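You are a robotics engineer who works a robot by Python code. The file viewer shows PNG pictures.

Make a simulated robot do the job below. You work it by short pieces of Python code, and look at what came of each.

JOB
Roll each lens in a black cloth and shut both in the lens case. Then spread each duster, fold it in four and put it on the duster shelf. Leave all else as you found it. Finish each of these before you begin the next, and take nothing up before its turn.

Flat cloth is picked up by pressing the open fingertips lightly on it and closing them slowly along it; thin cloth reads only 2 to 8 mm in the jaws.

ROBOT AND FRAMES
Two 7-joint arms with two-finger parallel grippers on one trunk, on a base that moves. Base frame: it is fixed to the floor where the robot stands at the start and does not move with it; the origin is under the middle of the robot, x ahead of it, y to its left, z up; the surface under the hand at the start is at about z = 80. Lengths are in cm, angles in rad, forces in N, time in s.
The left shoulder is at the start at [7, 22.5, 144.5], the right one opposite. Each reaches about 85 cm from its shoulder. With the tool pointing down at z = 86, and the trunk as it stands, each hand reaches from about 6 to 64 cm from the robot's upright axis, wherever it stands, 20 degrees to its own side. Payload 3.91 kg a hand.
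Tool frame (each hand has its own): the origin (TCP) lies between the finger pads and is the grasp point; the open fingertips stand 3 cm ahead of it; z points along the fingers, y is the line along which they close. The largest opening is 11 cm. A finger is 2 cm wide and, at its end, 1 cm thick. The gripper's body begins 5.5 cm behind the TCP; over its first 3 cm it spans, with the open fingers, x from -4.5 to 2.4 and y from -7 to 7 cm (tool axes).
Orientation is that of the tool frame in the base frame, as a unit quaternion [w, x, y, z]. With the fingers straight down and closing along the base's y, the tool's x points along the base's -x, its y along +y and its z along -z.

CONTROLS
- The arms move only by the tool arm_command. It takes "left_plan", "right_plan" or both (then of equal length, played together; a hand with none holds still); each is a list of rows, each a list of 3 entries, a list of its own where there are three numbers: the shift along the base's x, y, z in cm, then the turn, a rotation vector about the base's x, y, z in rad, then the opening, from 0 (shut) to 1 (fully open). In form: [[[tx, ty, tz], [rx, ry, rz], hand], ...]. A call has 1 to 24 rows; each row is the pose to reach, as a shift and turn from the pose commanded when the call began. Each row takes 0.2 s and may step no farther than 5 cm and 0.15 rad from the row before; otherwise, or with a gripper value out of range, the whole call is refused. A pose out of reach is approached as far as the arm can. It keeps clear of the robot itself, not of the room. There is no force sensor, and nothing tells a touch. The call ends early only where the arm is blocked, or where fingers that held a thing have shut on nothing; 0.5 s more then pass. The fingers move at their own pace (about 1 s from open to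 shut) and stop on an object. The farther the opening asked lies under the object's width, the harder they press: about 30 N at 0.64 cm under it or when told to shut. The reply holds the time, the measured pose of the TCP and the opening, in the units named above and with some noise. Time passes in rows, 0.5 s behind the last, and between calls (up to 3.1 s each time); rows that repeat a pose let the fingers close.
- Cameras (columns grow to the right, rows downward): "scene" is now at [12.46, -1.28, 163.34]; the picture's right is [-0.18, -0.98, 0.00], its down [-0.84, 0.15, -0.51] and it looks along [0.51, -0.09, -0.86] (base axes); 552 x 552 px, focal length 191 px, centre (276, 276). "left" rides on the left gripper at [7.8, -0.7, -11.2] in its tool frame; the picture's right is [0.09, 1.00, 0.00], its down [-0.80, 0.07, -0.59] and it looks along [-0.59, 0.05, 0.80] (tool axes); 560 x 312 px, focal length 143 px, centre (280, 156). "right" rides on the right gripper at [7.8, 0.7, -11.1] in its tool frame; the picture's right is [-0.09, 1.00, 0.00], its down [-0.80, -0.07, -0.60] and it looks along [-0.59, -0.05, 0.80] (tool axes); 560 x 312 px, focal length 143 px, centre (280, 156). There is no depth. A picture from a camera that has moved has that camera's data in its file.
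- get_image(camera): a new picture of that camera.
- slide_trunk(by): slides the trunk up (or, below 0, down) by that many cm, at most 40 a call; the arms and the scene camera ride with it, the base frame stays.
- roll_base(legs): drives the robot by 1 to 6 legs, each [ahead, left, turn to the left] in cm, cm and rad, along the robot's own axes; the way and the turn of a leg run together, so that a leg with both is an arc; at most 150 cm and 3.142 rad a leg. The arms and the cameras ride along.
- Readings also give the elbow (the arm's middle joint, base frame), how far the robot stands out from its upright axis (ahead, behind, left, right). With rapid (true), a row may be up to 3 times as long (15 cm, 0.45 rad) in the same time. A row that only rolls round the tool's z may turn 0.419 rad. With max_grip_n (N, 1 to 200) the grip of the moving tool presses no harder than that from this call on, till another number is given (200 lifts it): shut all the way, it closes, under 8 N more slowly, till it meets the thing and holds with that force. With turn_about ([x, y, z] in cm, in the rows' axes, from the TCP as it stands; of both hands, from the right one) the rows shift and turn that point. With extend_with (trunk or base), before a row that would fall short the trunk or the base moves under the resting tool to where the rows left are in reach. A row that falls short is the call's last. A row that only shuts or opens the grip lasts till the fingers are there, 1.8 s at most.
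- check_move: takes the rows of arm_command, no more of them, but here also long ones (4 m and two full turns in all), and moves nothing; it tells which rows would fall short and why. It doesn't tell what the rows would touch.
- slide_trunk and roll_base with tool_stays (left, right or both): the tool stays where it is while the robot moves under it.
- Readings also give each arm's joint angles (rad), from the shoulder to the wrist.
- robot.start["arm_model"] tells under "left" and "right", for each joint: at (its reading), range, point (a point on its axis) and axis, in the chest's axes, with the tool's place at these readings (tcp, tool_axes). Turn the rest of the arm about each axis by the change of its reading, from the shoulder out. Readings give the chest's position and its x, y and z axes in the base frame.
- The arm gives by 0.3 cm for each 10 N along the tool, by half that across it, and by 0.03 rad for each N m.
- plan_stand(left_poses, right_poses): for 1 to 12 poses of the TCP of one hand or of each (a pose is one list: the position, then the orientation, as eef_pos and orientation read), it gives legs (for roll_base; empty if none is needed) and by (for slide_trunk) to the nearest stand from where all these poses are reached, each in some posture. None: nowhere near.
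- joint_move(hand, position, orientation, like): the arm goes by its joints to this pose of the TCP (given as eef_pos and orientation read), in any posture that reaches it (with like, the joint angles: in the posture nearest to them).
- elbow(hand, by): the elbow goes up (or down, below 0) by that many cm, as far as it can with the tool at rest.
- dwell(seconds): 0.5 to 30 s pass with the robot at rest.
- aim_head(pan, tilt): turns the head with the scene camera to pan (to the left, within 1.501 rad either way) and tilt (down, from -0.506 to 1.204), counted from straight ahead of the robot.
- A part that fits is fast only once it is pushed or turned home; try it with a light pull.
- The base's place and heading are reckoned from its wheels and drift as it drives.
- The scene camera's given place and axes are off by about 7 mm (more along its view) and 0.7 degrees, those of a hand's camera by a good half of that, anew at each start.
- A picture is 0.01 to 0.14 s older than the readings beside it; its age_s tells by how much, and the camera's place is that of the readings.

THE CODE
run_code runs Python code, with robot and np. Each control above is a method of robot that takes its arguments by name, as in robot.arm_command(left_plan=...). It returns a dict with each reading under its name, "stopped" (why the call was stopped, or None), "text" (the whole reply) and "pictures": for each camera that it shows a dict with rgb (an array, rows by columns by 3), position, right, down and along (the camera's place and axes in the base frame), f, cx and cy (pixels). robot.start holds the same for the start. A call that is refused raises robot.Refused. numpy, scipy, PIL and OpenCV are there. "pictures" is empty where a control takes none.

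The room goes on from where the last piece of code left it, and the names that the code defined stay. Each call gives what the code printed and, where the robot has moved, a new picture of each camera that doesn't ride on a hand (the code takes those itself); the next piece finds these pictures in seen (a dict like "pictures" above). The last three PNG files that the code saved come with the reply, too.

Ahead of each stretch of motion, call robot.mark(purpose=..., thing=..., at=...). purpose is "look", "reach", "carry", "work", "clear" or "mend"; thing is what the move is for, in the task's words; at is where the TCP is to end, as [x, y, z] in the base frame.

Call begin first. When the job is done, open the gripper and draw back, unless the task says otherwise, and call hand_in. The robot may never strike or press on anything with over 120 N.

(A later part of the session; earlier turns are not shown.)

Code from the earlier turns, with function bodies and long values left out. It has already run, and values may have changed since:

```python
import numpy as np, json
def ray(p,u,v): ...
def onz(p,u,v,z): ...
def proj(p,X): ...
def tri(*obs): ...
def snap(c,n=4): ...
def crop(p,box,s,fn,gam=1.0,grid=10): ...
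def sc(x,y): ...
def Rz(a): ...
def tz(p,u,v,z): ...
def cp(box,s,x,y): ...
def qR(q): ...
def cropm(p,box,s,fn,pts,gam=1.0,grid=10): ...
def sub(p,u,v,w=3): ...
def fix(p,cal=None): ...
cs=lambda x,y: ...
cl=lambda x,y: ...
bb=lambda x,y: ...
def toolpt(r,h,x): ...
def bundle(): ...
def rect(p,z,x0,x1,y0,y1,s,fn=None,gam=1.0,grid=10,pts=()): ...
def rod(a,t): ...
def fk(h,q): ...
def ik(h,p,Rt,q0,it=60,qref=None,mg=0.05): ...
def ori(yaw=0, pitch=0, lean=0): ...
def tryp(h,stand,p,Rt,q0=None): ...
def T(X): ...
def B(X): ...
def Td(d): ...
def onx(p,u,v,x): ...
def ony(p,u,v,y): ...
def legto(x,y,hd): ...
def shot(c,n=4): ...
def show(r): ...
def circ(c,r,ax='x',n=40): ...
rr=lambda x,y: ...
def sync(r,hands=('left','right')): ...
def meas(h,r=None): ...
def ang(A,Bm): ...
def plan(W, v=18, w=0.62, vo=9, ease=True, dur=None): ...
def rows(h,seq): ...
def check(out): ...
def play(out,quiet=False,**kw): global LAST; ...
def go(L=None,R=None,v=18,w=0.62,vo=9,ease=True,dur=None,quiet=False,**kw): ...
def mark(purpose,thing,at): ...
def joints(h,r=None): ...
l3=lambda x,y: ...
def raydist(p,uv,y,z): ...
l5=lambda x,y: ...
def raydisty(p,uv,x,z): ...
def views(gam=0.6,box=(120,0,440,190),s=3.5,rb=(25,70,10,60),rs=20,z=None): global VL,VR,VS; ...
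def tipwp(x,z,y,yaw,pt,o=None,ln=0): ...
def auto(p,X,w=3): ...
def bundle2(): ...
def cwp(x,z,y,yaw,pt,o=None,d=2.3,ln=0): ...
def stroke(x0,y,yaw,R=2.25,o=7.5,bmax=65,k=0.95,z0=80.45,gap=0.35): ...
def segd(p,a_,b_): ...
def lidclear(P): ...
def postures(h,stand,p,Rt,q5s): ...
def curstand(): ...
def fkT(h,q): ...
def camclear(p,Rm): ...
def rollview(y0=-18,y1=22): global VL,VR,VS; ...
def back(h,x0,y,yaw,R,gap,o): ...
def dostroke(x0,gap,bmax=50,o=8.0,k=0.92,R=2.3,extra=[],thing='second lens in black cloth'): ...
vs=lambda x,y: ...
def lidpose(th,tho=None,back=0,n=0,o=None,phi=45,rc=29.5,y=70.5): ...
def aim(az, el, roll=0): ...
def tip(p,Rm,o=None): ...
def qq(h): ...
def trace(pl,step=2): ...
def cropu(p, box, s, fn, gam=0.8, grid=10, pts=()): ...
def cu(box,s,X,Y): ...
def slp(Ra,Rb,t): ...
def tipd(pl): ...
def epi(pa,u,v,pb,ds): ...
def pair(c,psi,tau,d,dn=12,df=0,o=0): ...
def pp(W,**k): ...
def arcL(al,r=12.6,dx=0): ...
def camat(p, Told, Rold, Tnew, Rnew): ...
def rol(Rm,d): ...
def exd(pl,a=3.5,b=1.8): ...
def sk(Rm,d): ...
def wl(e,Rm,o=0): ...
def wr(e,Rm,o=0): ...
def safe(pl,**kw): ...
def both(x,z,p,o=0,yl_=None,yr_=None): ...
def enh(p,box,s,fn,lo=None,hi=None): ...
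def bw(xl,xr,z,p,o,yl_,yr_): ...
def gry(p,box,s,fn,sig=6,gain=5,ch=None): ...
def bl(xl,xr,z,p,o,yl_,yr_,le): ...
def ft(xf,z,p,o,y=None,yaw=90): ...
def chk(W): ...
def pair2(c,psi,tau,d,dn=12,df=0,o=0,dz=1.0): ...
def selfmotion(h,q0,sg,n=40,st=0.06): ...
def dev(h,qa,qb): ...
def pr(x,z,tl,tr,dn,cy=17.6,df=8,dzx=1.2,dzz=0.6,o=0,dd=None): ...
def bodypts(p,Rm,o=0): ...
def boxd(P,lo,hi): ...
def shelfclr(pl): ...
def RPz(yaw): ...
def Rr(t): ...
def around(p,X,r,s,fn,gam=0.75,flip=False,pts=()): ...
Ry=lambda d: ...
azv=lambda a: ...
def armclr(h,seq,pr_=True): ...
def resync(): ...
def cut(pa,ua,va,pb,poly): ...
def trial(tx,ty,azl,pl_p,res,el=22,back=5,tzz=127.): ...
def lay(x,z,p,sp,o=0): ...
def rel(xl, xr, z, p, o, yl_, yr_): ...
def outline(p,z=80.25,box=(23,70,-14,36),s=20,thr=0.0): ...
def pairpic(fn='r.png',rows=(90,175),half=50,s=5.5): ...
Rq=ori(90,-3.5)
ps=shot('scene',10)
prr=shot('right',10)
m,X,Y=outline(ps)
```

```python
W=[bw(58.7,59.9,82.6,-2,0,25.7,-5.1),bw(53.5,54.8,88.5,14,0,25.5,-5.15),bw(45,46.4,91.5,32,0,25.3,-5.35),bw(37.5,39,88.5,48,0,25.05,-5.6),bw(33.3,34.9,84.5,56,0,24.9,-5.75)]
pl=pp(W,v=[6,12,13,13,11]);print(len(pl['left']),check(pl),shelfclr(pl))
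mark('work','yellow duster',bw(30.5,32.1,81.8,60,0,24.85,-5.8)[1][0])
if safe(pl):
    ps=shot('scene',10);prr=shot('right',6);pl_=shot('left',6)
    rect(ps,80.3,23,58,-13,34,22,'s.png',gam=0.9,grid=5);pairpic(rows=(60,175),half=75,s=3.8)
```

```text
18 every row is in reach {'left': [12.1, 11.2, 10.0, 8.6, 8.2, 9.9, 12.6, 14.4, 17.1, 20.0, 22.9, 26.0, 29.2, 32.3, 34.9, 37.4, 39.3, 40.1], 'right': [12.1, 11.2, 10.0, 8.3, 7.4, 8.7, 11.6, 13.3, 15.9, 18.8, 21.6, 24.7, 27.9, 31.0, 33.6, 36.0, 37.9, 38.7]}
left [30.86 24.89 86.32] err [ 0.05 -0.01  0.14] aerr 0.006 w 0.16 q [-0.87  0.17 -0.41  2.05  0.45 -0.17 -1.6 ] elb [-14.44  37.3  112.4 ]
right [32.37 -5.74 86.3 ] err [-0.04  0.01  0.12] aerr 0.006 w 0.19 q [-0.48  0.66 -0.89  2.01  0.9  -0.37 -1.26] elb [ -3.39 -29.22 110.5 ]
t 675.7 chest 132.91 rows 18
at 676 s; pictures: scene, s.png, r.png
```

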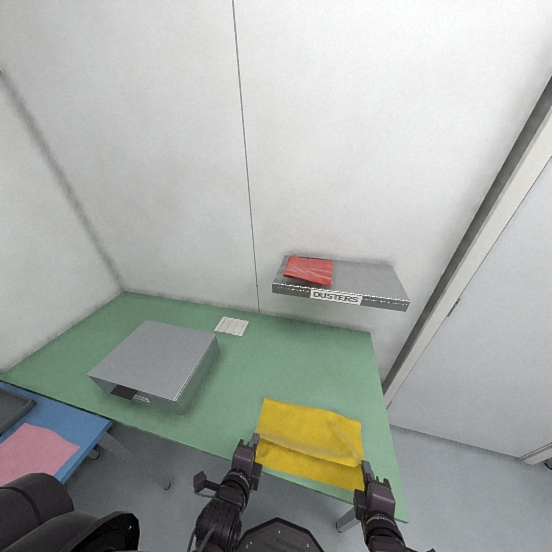

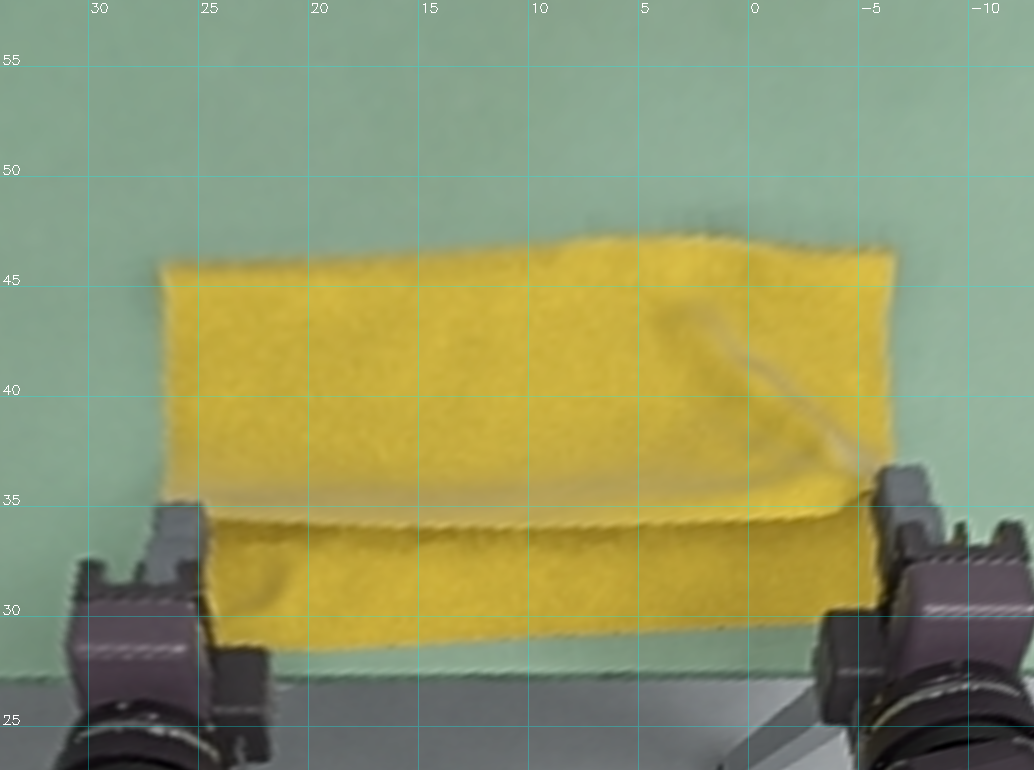

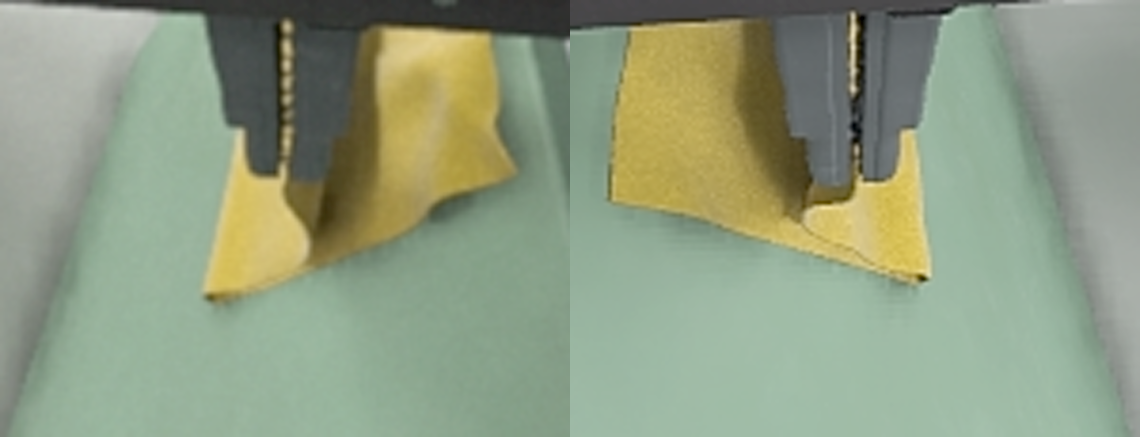

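```python
W=[bw(31.2,33.0,82.7,59,0,24.85,-5.8),bw(29.9,31.8,81.8,60,0,24.85,-5.8)]
if safe(pp(W,v=[6,4])):
    ps=shot('scene',10);prr=shot('right',6);pl_=shot('left',6)
    rect(ps,80.3,23,58,-13,34,22,'s.png',gam=0.9,grid=5);pairpic(rows=(80,175),half=55,s=5.2)
```

```text
left [27.32 24.83 83.38] err [ 0.02 -0.02  0.08] aerr 0.006 w 0.16 q [-0.91  0.18 -0.43  1.93  0.46  0.06 -1.54] elb [-15.2  37.5 113.3]
right [29.14 -5.86 83.41] err [-0.06 -0.06  0.11] aerr 0.006 w 0.19 q [-0.53  0.63 -0.93  1.88  0.95 -0.17 -1.19] elb [ -4.76 -28.43 110.6 ]
t 677.8 chest 132.91 rows 7
at 678 s; pictures: scene, s.png, r.png
```

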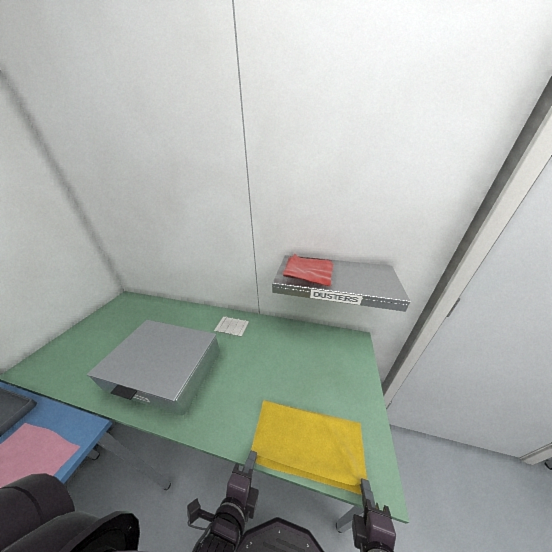

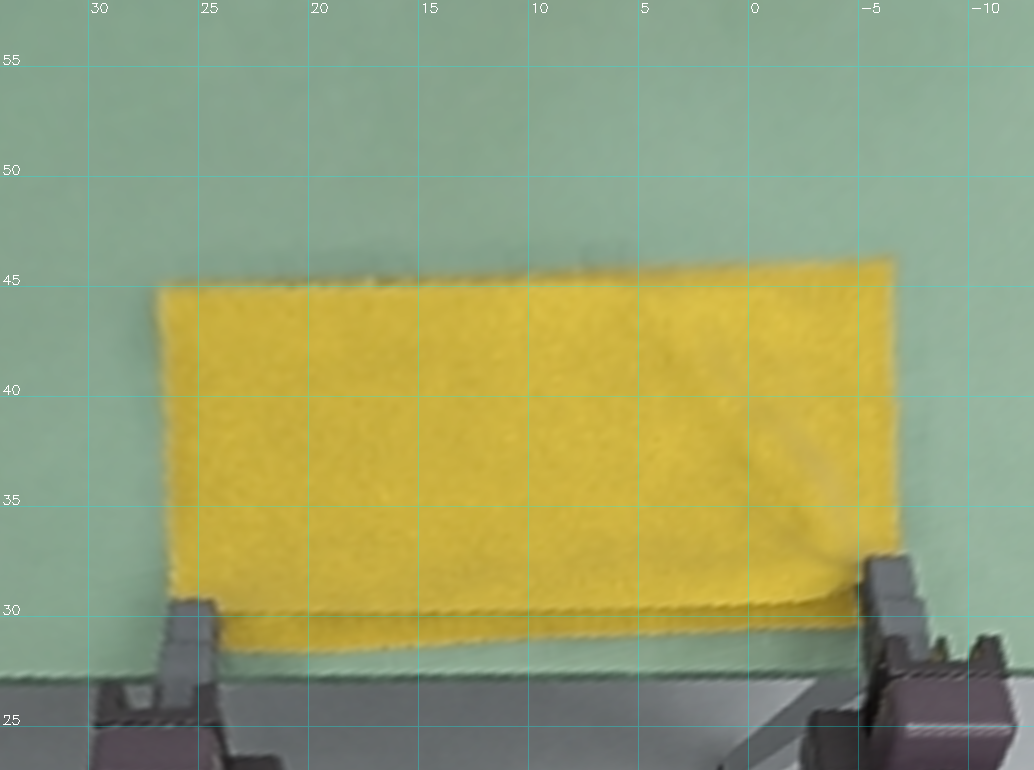

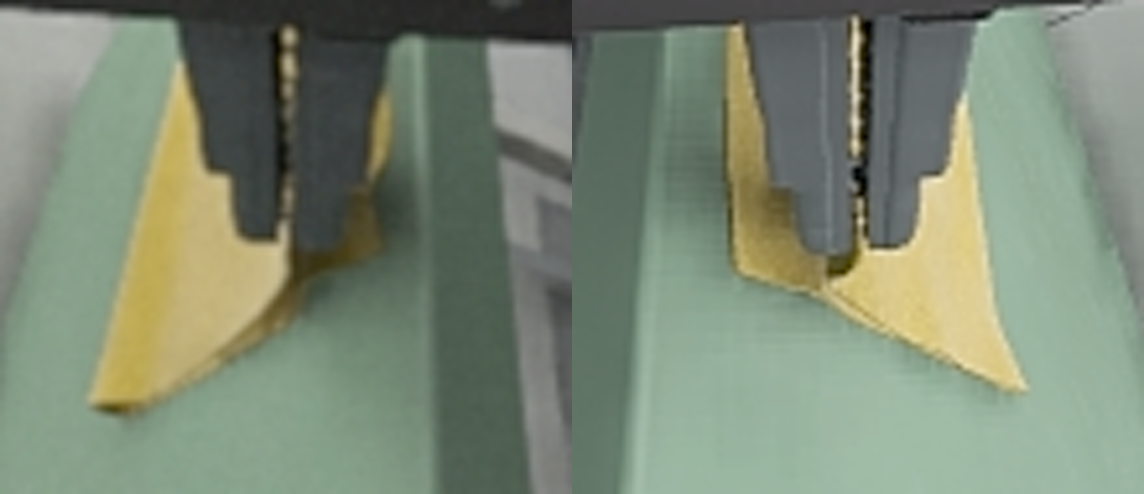

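```python
W=[bw(28.9,30.7,81.65,60,0,24.8,-5.85)]
safe(pp(W,v=3))
ps=shot('scene',8);rect(ps,80.3,23,52,-13,34,16,'l.png',gam=0.9,grid=5)
mark('clear','yellow duster',(23,24.8,85))
W=[rel(28.9,30.7,81.65,60,2.6,24.8,-5.85),rel(27.0,28.6,81.7,60,3,24.8,-5.85),rel(24.8,26.0,82,58,3,24.8,-5.85)]
safe(pp(W,dur=[0.8,0.5,0.5]))
ps=shot('scene',10);prr=shot('right',6);pl_=shot('left',6)
rect(ps,80.3,21,52,-13,34,22,'s.png',gam=0.9,grid=5);pairpic(rows=(70,175),half=60,s=4.8)
```

```text
left [26.32 24.77 83.28] err [ 0.02 -0.03  0.13] aerr 0.006 w 0.16 q [-0.93  0.18 -0.43  1.92  0.47  0.09 -1.54] elb [-15.6   37.64 113.8 ]
right [28.04 -5.92 83.29] err [-0.06 -0.07  0.14] aerr 0.006 w 0.19 q [-0.55  0.63 -0.94  1.88  0.97 -0.15 -1.19] elb [ -5.2  -28.41 110.9 ]
t 678.9 chest 132.91 rows 4
left [22.99 24.74 85.02] err [-0.06 -0.06  0.16] aerr 0.004 w 2.94 q [-1.05  0.2  -0.44  2.    0.48  0.11 -1.56] elb [-17.6   38.14 116.8 ]
right [24.12 -5.87 84.97] err [-0.13 -0.02  0.11] aerr 0.004 w 2.94 q [-0.65  0.67 -0.97  1.97  1.03 -0.13 -1.24] elb [ -6.93 -29.45 112.7 ]
t 681.5 chest 132.98 rows 11
at 681 s; pictures: scene, l.png, s.png, r.png
```

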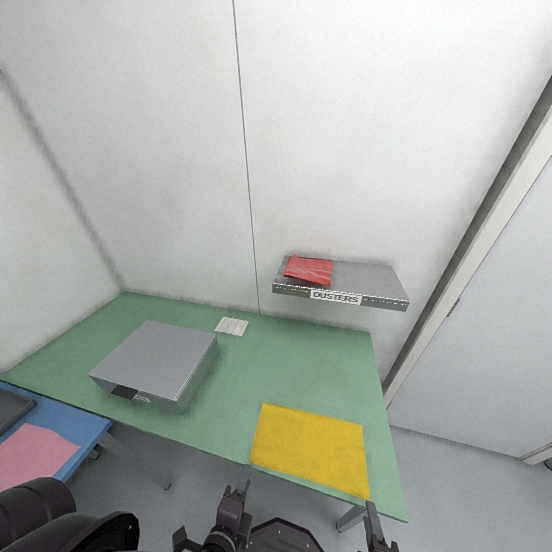

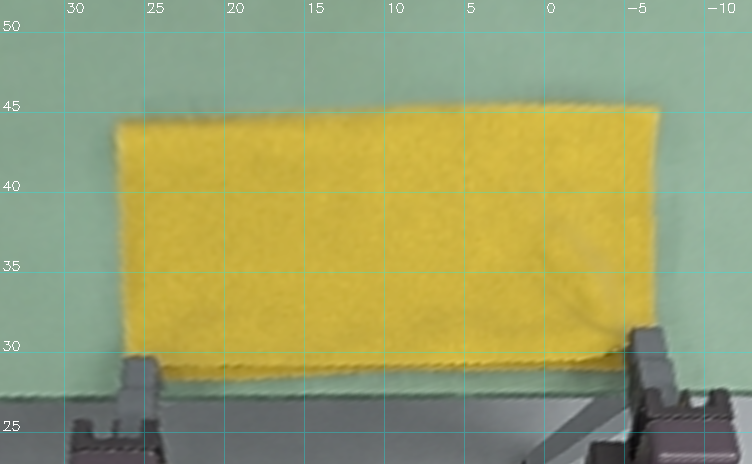

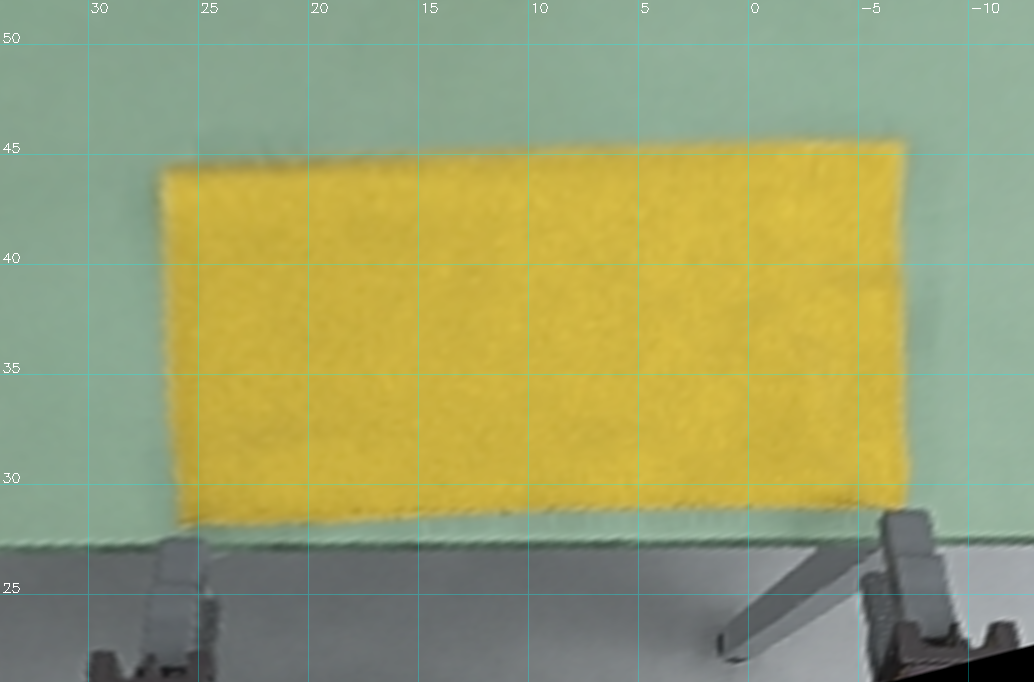

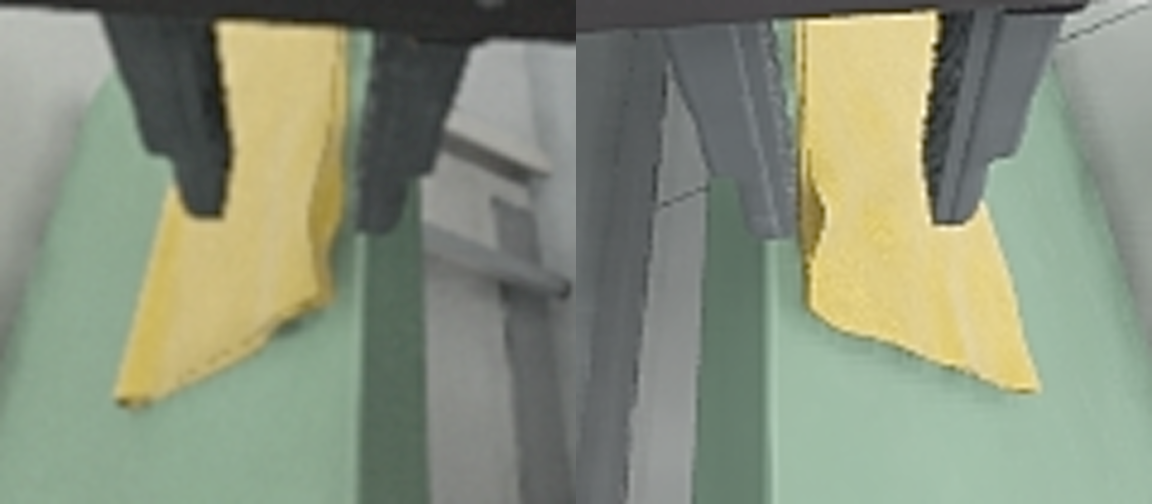

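```python
m,X,Y=outline(ps)
for y in (25.5,20,15,12,9.6,7,5,0,-5):
    j=np.abs(Y-y).argmin();i=np.where(m[:,j])[0];print('y',y,'x',X[i.max()].round(2),X[i.min()].round(2))
for x in (30,33,37,41,44):
    i=np.abs(X-x).argmin();j=np.where(m[i])[0];print('x',x,'y',Y[j.max()].round(2),Y[j.min()].round(2),((Y[j.max()]+Y[j.min()])/2).round(2))
ym=9.55
WR=[tip((25.5,-3.5,86),ori(90,48),5),ft(29.5,87,28,9,y=5),ft(31.6,82.3,16,10),ft(31.6,80.13,15,10),ft(28.3,80.13,20,7.5),ft(27.8,80.13,32,6.2),ft(27.75,80.16,48,3.6),ft(27.6,80.3,52,1.6),ft(27.35,80.65,52,0)]
print(chk({'right':WR}))
RF=ori(-180,0)
WL=[tip((27,26,88),ori(-95,48),3.1),tip((38,23,91),ori(-135,22),3.3),tip((45,16,88),ori(-168,4),3.3),tip((40.7,9.9,84),RF,3.3),tip((40.7,9.9,80),RF,3.3)]
print(chk({'left':WL}))
```

```text
y 25.5 x 28.17 44.52
y 20 x 28.28 44.68
y 15 x 28.52 44.98
y 12 x 28.67 45.12
y 9.6 x 28.78 45.18
y 7 x 28.88 45.32
y 5 x 28.88 45.32
y 0 x 28.92 45.52
y -5 x 28.92 45.58
x 30 y -7.27 25.92 9.33
x 33 y -7.12 26.28 9.57
x 37 y -7.08 26.42 9.67
x 41 y -6.92 26.52 9.8
x 44 y -7.02 26.58 9.78
every row is in reach
every row is in reach
at 681 s; pictures: scene
```

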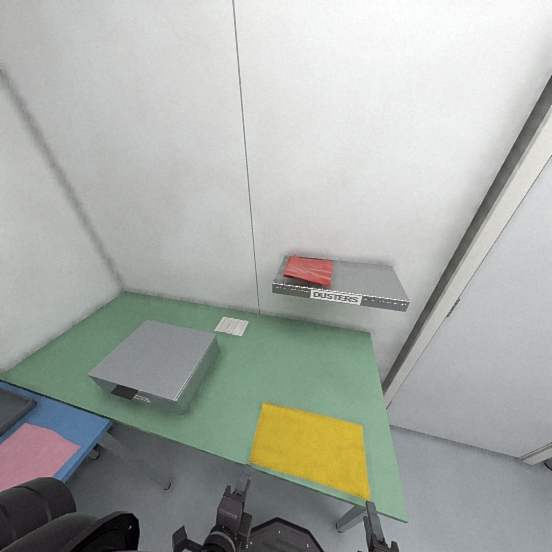

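```python
ym=9.45
WR=[tip((25.7,-3.8,86),ori(90,48),5),ft(29.5,87,28,9,y=5),ft(31.6,82.3,16,10),ft(31.6,80.13,15,10)]
WL=[tip((27,26,87.5),ori(-95,48),3.1),tip((38,23,91),ori(-135,22),3.3),tip((44,16,88),ori(-168,4),3.3),tip((43.5,13,86),ori(-178,0),3.3)]
pl=plan({'left':WL,'right':WR},v=[12,18,14,5],w=0.7)
mark('reach','yellow duster',WR[-1][0])
if safe(pl):
    mark('work','yellow duster',ft(28.3,80.13,20,7.5)[0])
    safe(plan({'right':[ft(28.3,80.13,20,7.5)]},dur=[1.0]))
    ps=shot('scene',10);prr=shot('right',6);pl_=shot('left',6)
    rect(ps,80.3,19,50,-13,34,22,'s.png',gam=0.9,grid=5);cropu(prr,(190,60,370,180),6,'r.png');cropu(pl_,(160,60,400,180),4.6,'l.png',grid=20)
```

```text
left [43.46 12.97 89.07] err [-0.04 -0.03  0.07] aerr 0.004 w 3.23 q [ 0.13 -0.03 -0.57  1.63  0.24 -1.76 -2.76] elb [ 12.6   31.01 103.4 ]
right [25.91  9.45 81.81] err [-0.08  0.    0.08] aerr 0.003 w 9.95 q [-0.47 -0.08 -0.84  1.81  1.19 -0.95 -2.02] elb [ -5.43  -8.19 105.8 ]
t 686.4 chest 132.92 rows 19
right [23.69  9.37 81.73] err [-0.06 -0.08  0.06] aerr 0.004 w 7.65 q [-0.56 -0.01 -0.88  1.86  1.1  -0.81 -1.9 ] elb [ -7.94 -10.37 106.9 ]
t 688.1 chest 132.92 rows 7
at 688 s; pictures: scene, s.png, r.png, l.png
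```

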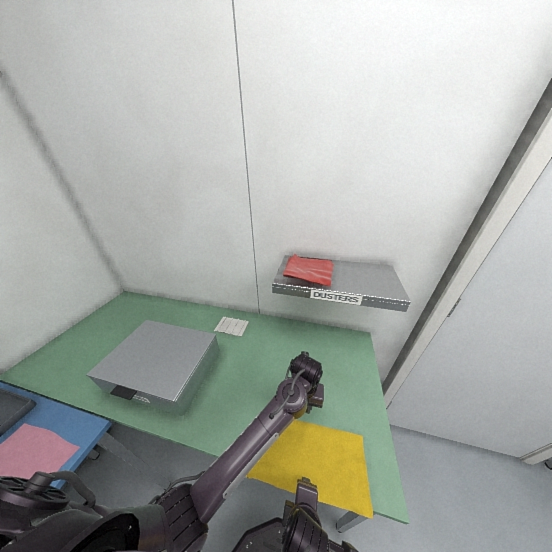

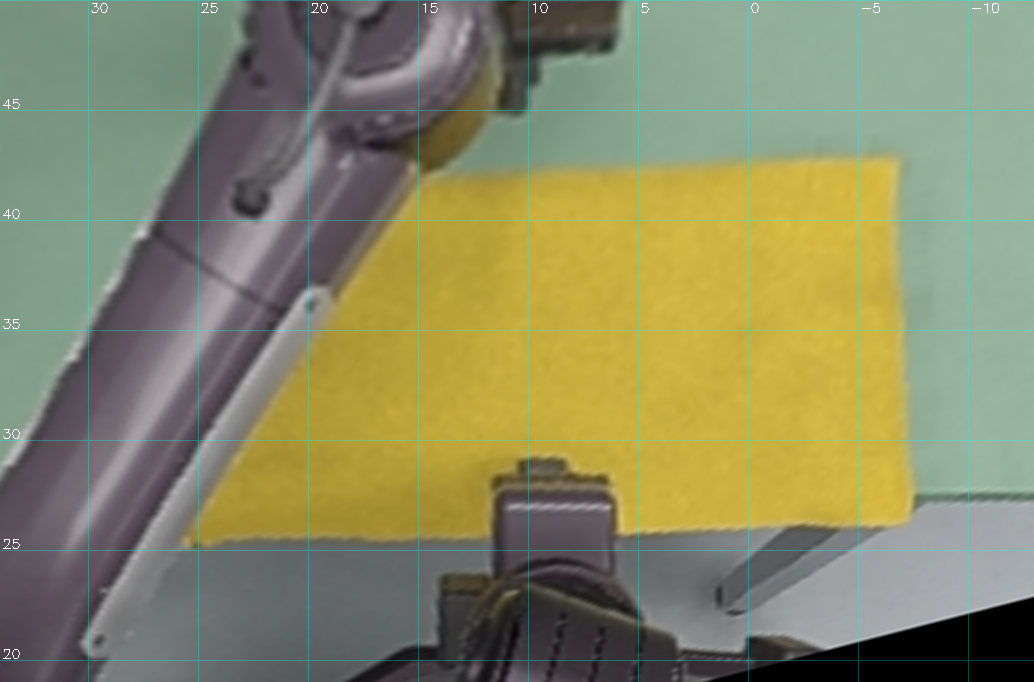

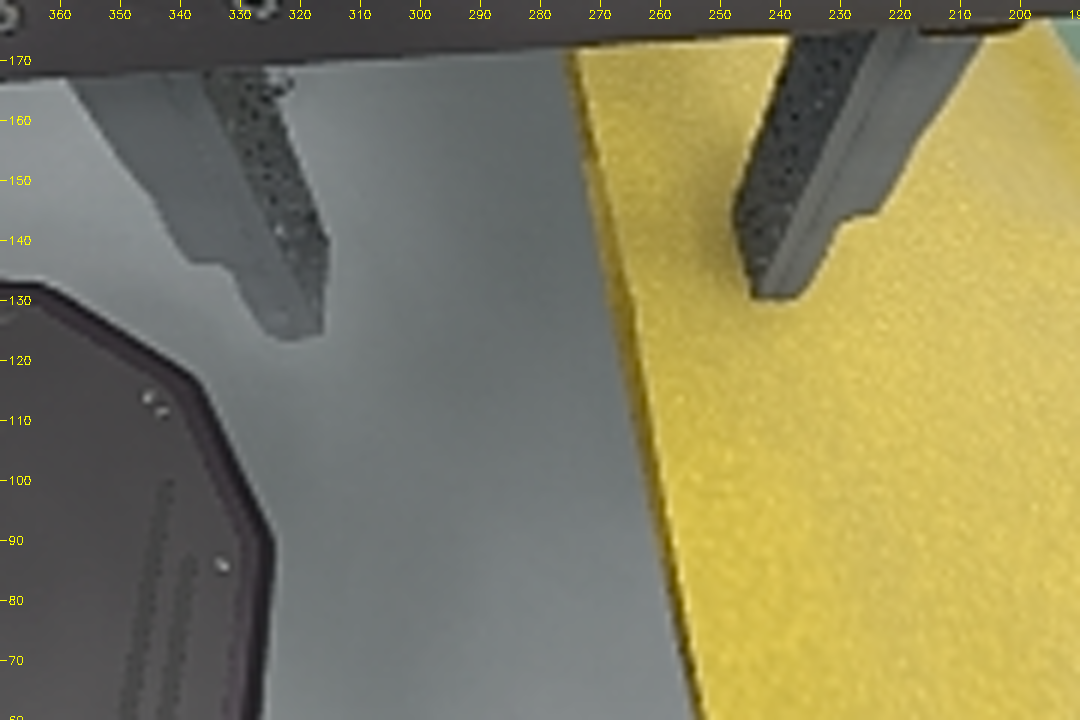

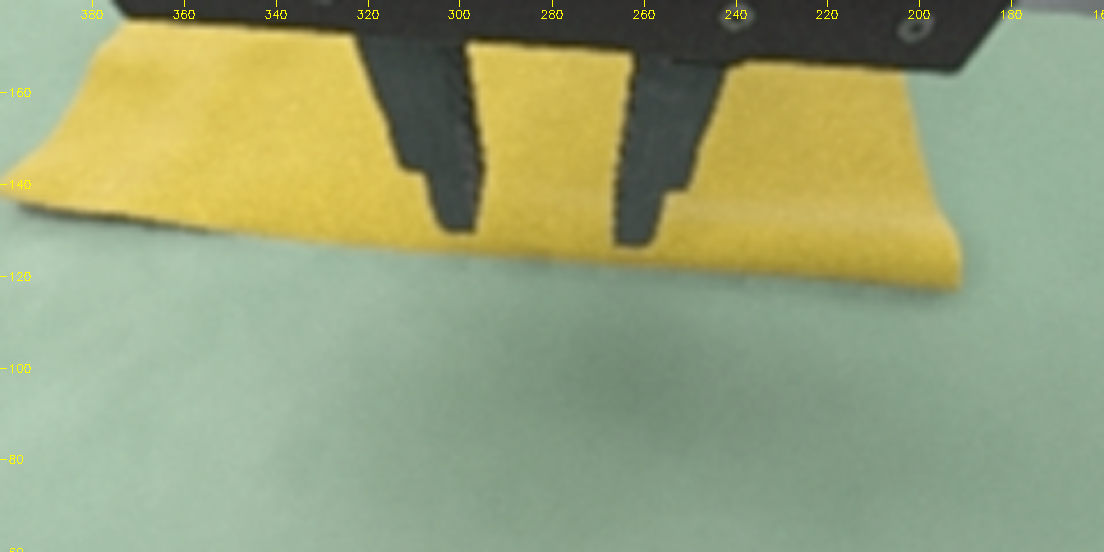

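```python
WR=[ft(27.8,80.13,32,6.2),ft(27.75,80.16,48,3.6),ft(27.6,80.3,52,1.6),ft(27.35,80.65,52,0),ft(27.35,80.65,52,0)]
WL=[tip((42.5,11.8,85.2),RF,3.3),tip((41.2,10.5,84),RF,3.3),tip((40.6,10,83.3),RF,3.3),tip((40.4,9.9,83),RF,3.3),tip((40.4,9.9,83),RF,3.3)]
pl=plan({'left':WL,'right':WR},dur=[0.6,0.6,0.5,0.6,0.2])
if safe(pl):
    ps=shot('scene',10);prr=shot('right',6);pl_=shot('left',6)
    rect(ps,80.3,19,50,-13,34,22,'s.png',gam=0.9,grid=5);cropu(prr,(220,80,340,180),8,'r.png');rect(pl_,80.6,33,46,-9,28,28,'l.png',gam=0.9,grid=2)
```

```text
left [40.4   9.87 86.12] err [ 0.   -0.03  0.12] aerr 0.005 w 3.23 q [ 0.07 -0.04 -0.63  1.6   0.11 -1.68 -2.62] elb [ 10.94  30.56 103.2 ]
right [24.95  9.33 82.58] err [-0.04 -0.12  0.08] aerr 0.004 w 0.0 q [-0.59  0.15 -1.    1.72  1.   -0.15 -1.55] elb [ -8.81 -14.86 107.5 ]
t 691.4 chest 132.95 rows 15
at 691 s; pictures: scene, s.png, r.png, l.png
```

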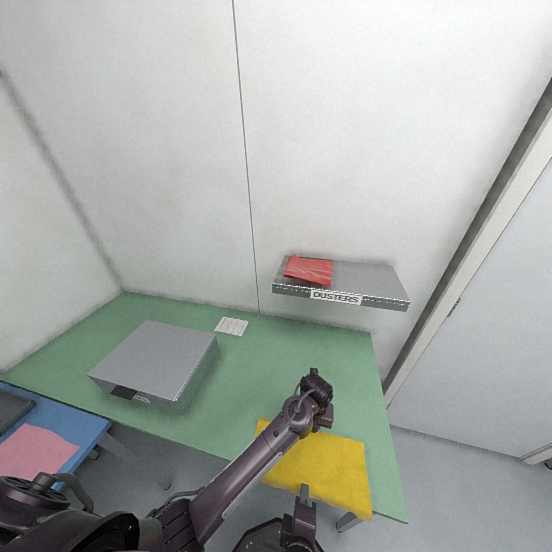

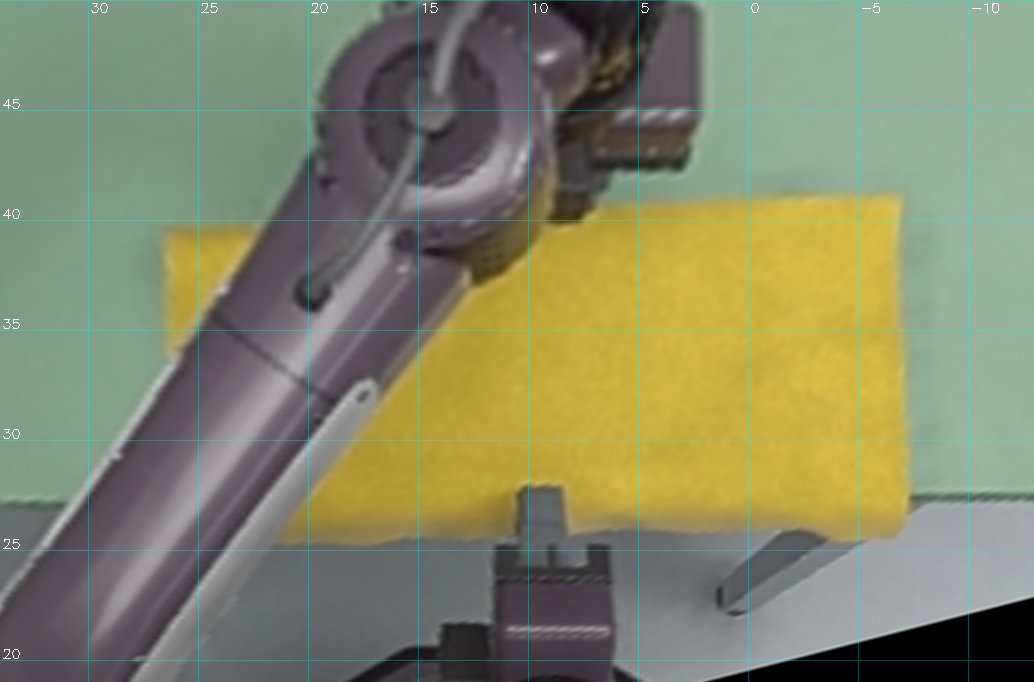

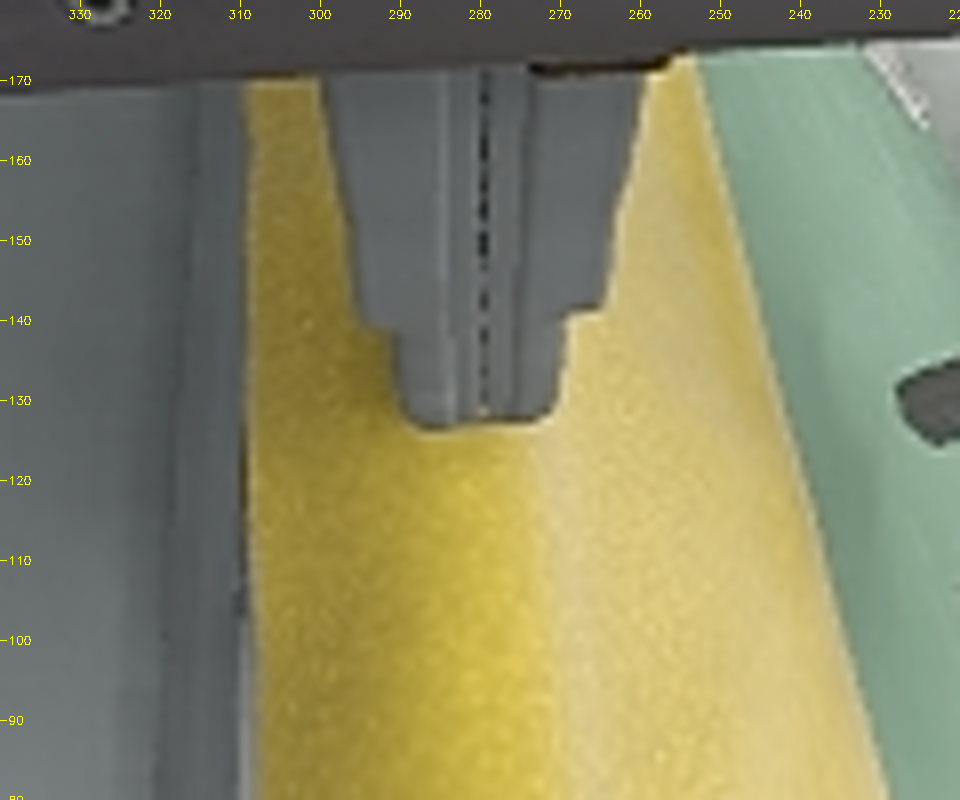

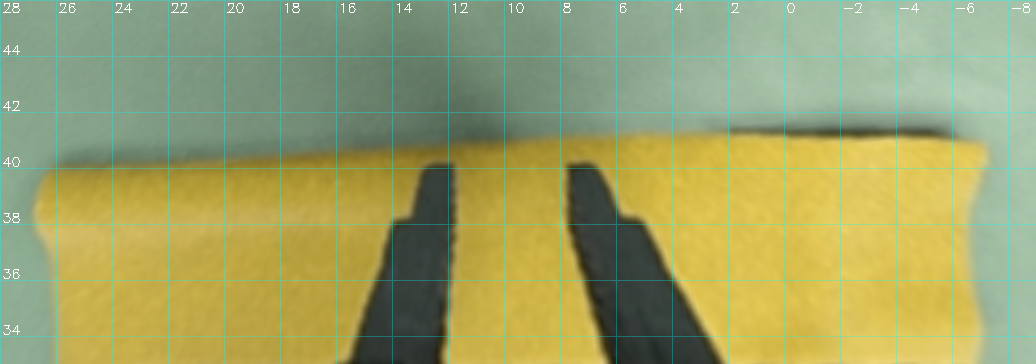

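```python
polyR=[(307.5,85),(308,105),(308.5,125),(309,150),(309.5,168)]
for y in (7.5,5,2,12,15):
    j=np.abs(Y-y).argmin()
    m2,X2,Y2=outline(ps,z=80.3,box=(19,50,-13,34));j=np.abs(Y2-y).argmin();i=np.where(m2[:,j])[0];xe=X2[i.max()]
    u,v=proj(ps,B([xe,y,80.3]));print(y,xe.round(2),cut(ps,u,v,prr,polyR))
print(T(prr['position']),T(ps['position']))
crop(prr,(0,0,560,312),2,'r.png',grid=50)
for u,v in [(308.5,125),(309,150),(307.5,85)]:
    o,d_=ray(prr,u,v);print([T(o+d_*t).round(1) for t in (14,16,18,20)])
```

```text
7.5 26.02 (array([26.51,  7.28, 77.22]), np.float64(0.14))
5 26.22 (array([26.7 ,  4.69, 77.33]), np.float64(1.77))
2 25.98 (array([26.1 ,  1.88, 79.52]), np.float64(37.49))
12 25.88 (array([26.39, 11.96, 77.  ]), np.float64(0.1))
15 25.82 (array([26.37, 15.09, 76.77]), np.float64(0.09))
[15.72  1.77 88.93] [ 14.04  12.94 156.04]
[array([24.3,  7.7, 79.5]), array([25.5,  8.5, 78.2]), array([26.7,  9.3, 76.8]), array([27.9, 10.2, 75.5])]
[array([23.4,  9.7, 80.3]), array([24.5, 10.8, 79.1]), array([25.6, 12. , 77.8]), array([26.7, 13.1, 76.6])]
[array([25.1,  4.4, 78.9]), array([26.5,  4.8, 77.5]), array([27.8,  5.2, 76. ]), array([29.2,  5.5, 74.6])]
at 691 s; pictures: r.png
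```

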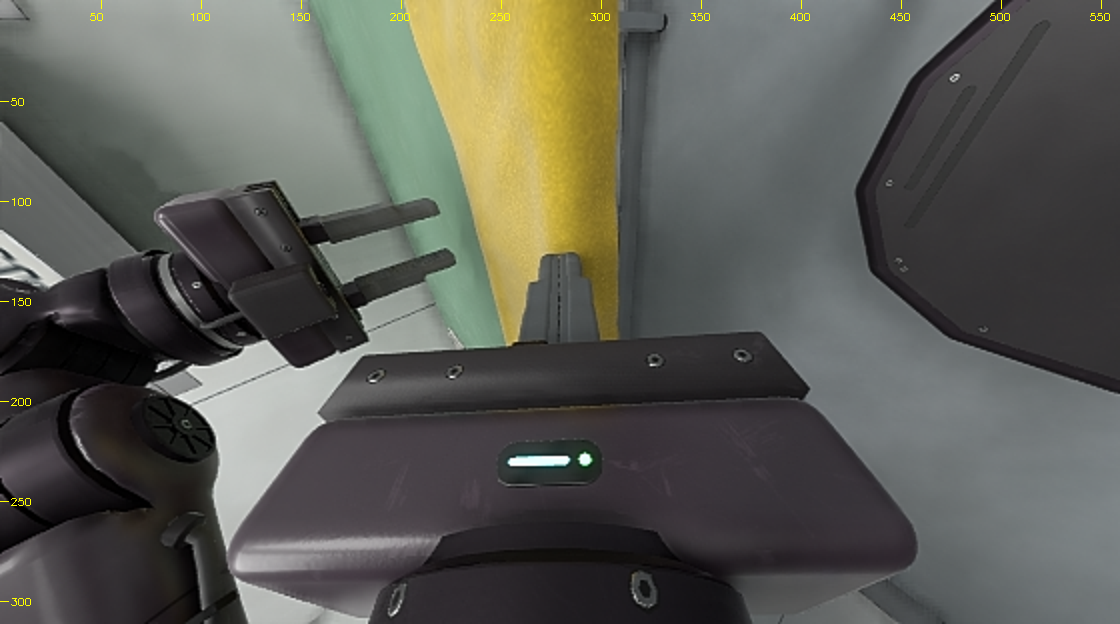

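```python
mark('reach','yellow duster',(39.5,9.85,83))
WR=[tip((26.2,ym,81.2),ori(90,57),1),tip((25.2,ym,80.6),ori(90,62),4)]
WL=[tip((39.55,9.85,81.6),RF,3.3),tip((39.5,9.85,80.0),RF,3.3)]
if safe(plan({'left':WL,'right':WR},dur=[0.5,0.6])):
    play(plan({'left':[tip((39.5,9.85,80.0),RF,0)]},dur=[1.8],ease=False))
    ps=shot('scene',10);prr=shot('right',6);pl_=shot('left',6)
    rect(ps,80.3,19,50,-13,34,22,'s.png',gam=0.9,grid=5);cropu(prr,(170,40,350,180),6,'r.png');cropu(pl_,(200,80,360,180),6,'l.png',grid=20)
```

```text
left [39.5   9.81 83.2 ] err [ 0.   -0.04  0.2 ] aerr 0.004 w 3.23 q [ 0.05 -0.03 -0.64  1.54  0.11 -1.6  -2.6 ] elb [ 10.18  30.75 103.2 ]
right [22.52  9.35 82.15] err [-0.03 -0.1   0.14] aerr 0.002 w 4.0 q [-0.48  0.2  -1.21  1.55  1.21  0.01 -1.35] elb [ -6.3  -16.22 106.3 ]
t 694.0 chest 132.98 rows 8
left [39.47  9.78 83.22] err [-0.03 -0.07  0.22] aerr 0.007 w 0.19 q [ 0.04 -0.03 -0.64  1.55  0.1  -1.6  -2.6 ] elb [  9.96  30.76 103.1 ]
t 696.9 chest 132.98 rows 9
at 697 s; pictures: scene, s.png, r.png, l.png
```

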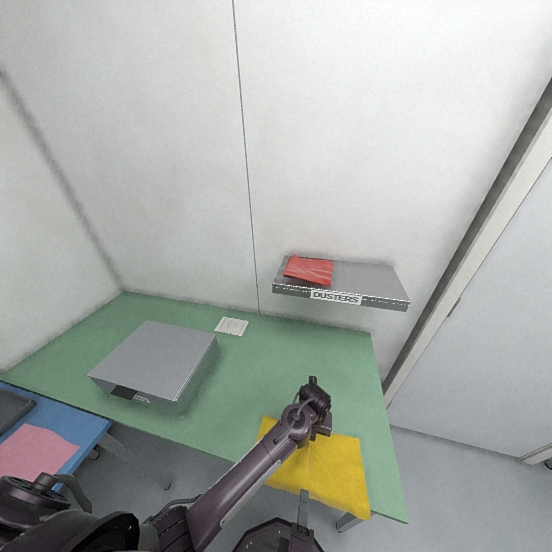

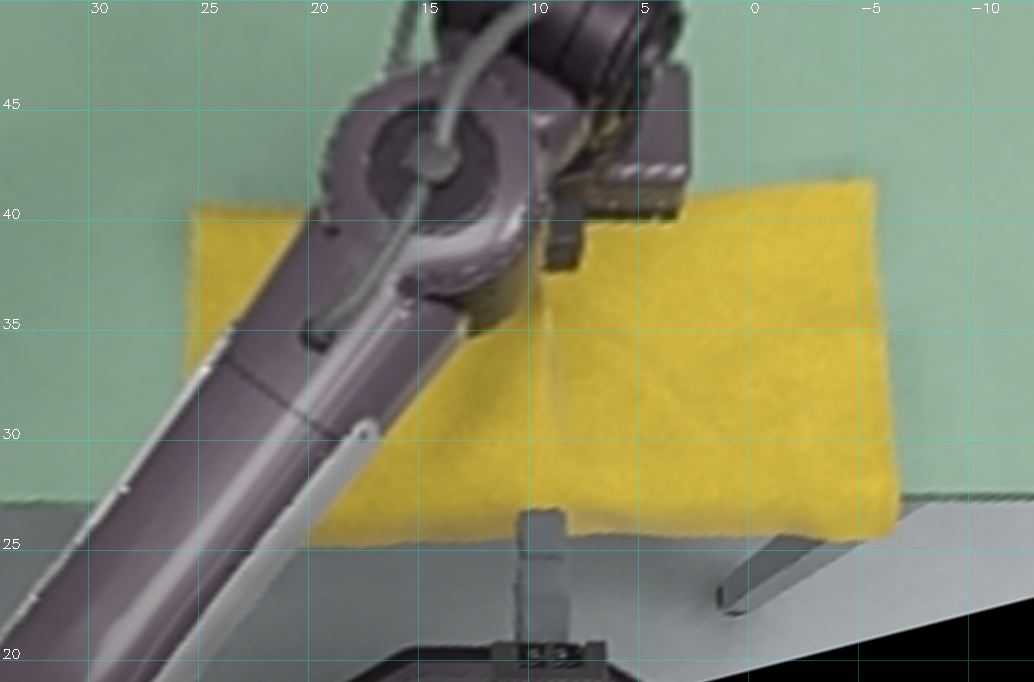

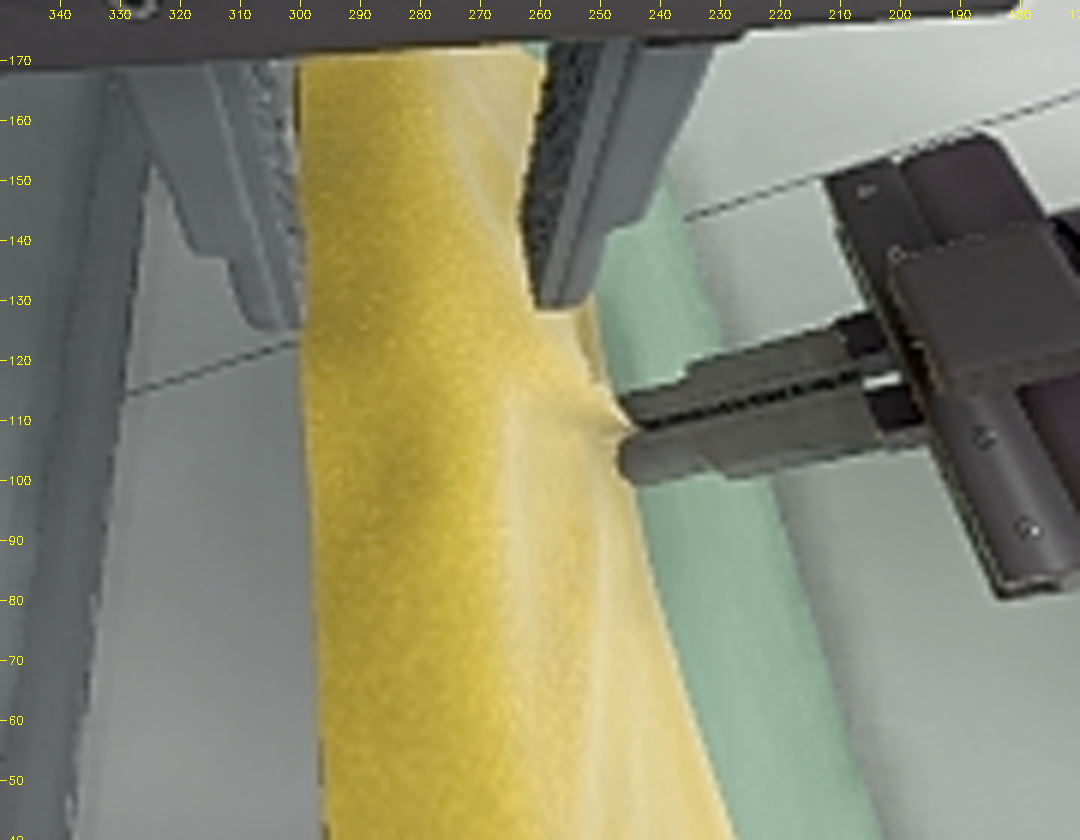

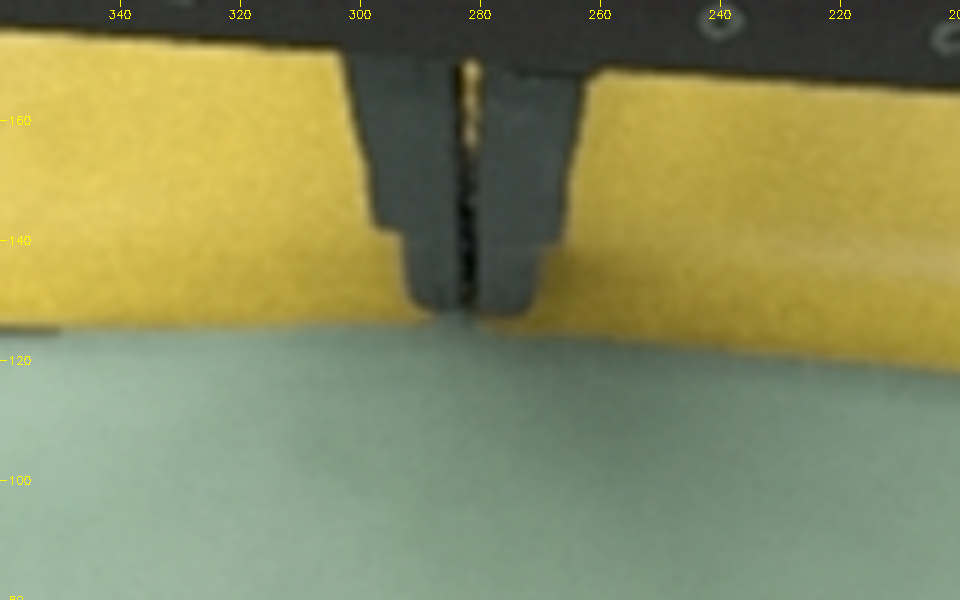

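```python
mark('mend','yellow duster',(41.4,9.85,84))
safe(plan({'left':[tip((39.7,9.85,80.7),RF,0),tip((41.4,9.85,81.2),RF,0)]},v=3))
ps=shot('scene',10);prr=shot('right',6);pl_=shot('left',6)
rect(ps,80.3,19,50,-13,34,22,'s.png',gam=0.9,grid=5);cropu(prr,(170,40,350,180),6,'r.png');cropu(pl_,(200,80,360,180),6,'l.png',grid=20)
```

```text
left [41.34  9.83 84.31] err [-0.06 -0.02  0.11] aerr 0.006 w 0.19 q [ 0.09 -0.06 -0.6   1.52  0.08 -1.62 -2.62] elb [ 11.28  30.06 103.4 ]
t 698.6 chest 132.97 rows 7
at 699 s; pictures: scene, s.png, r.png, l.png
```

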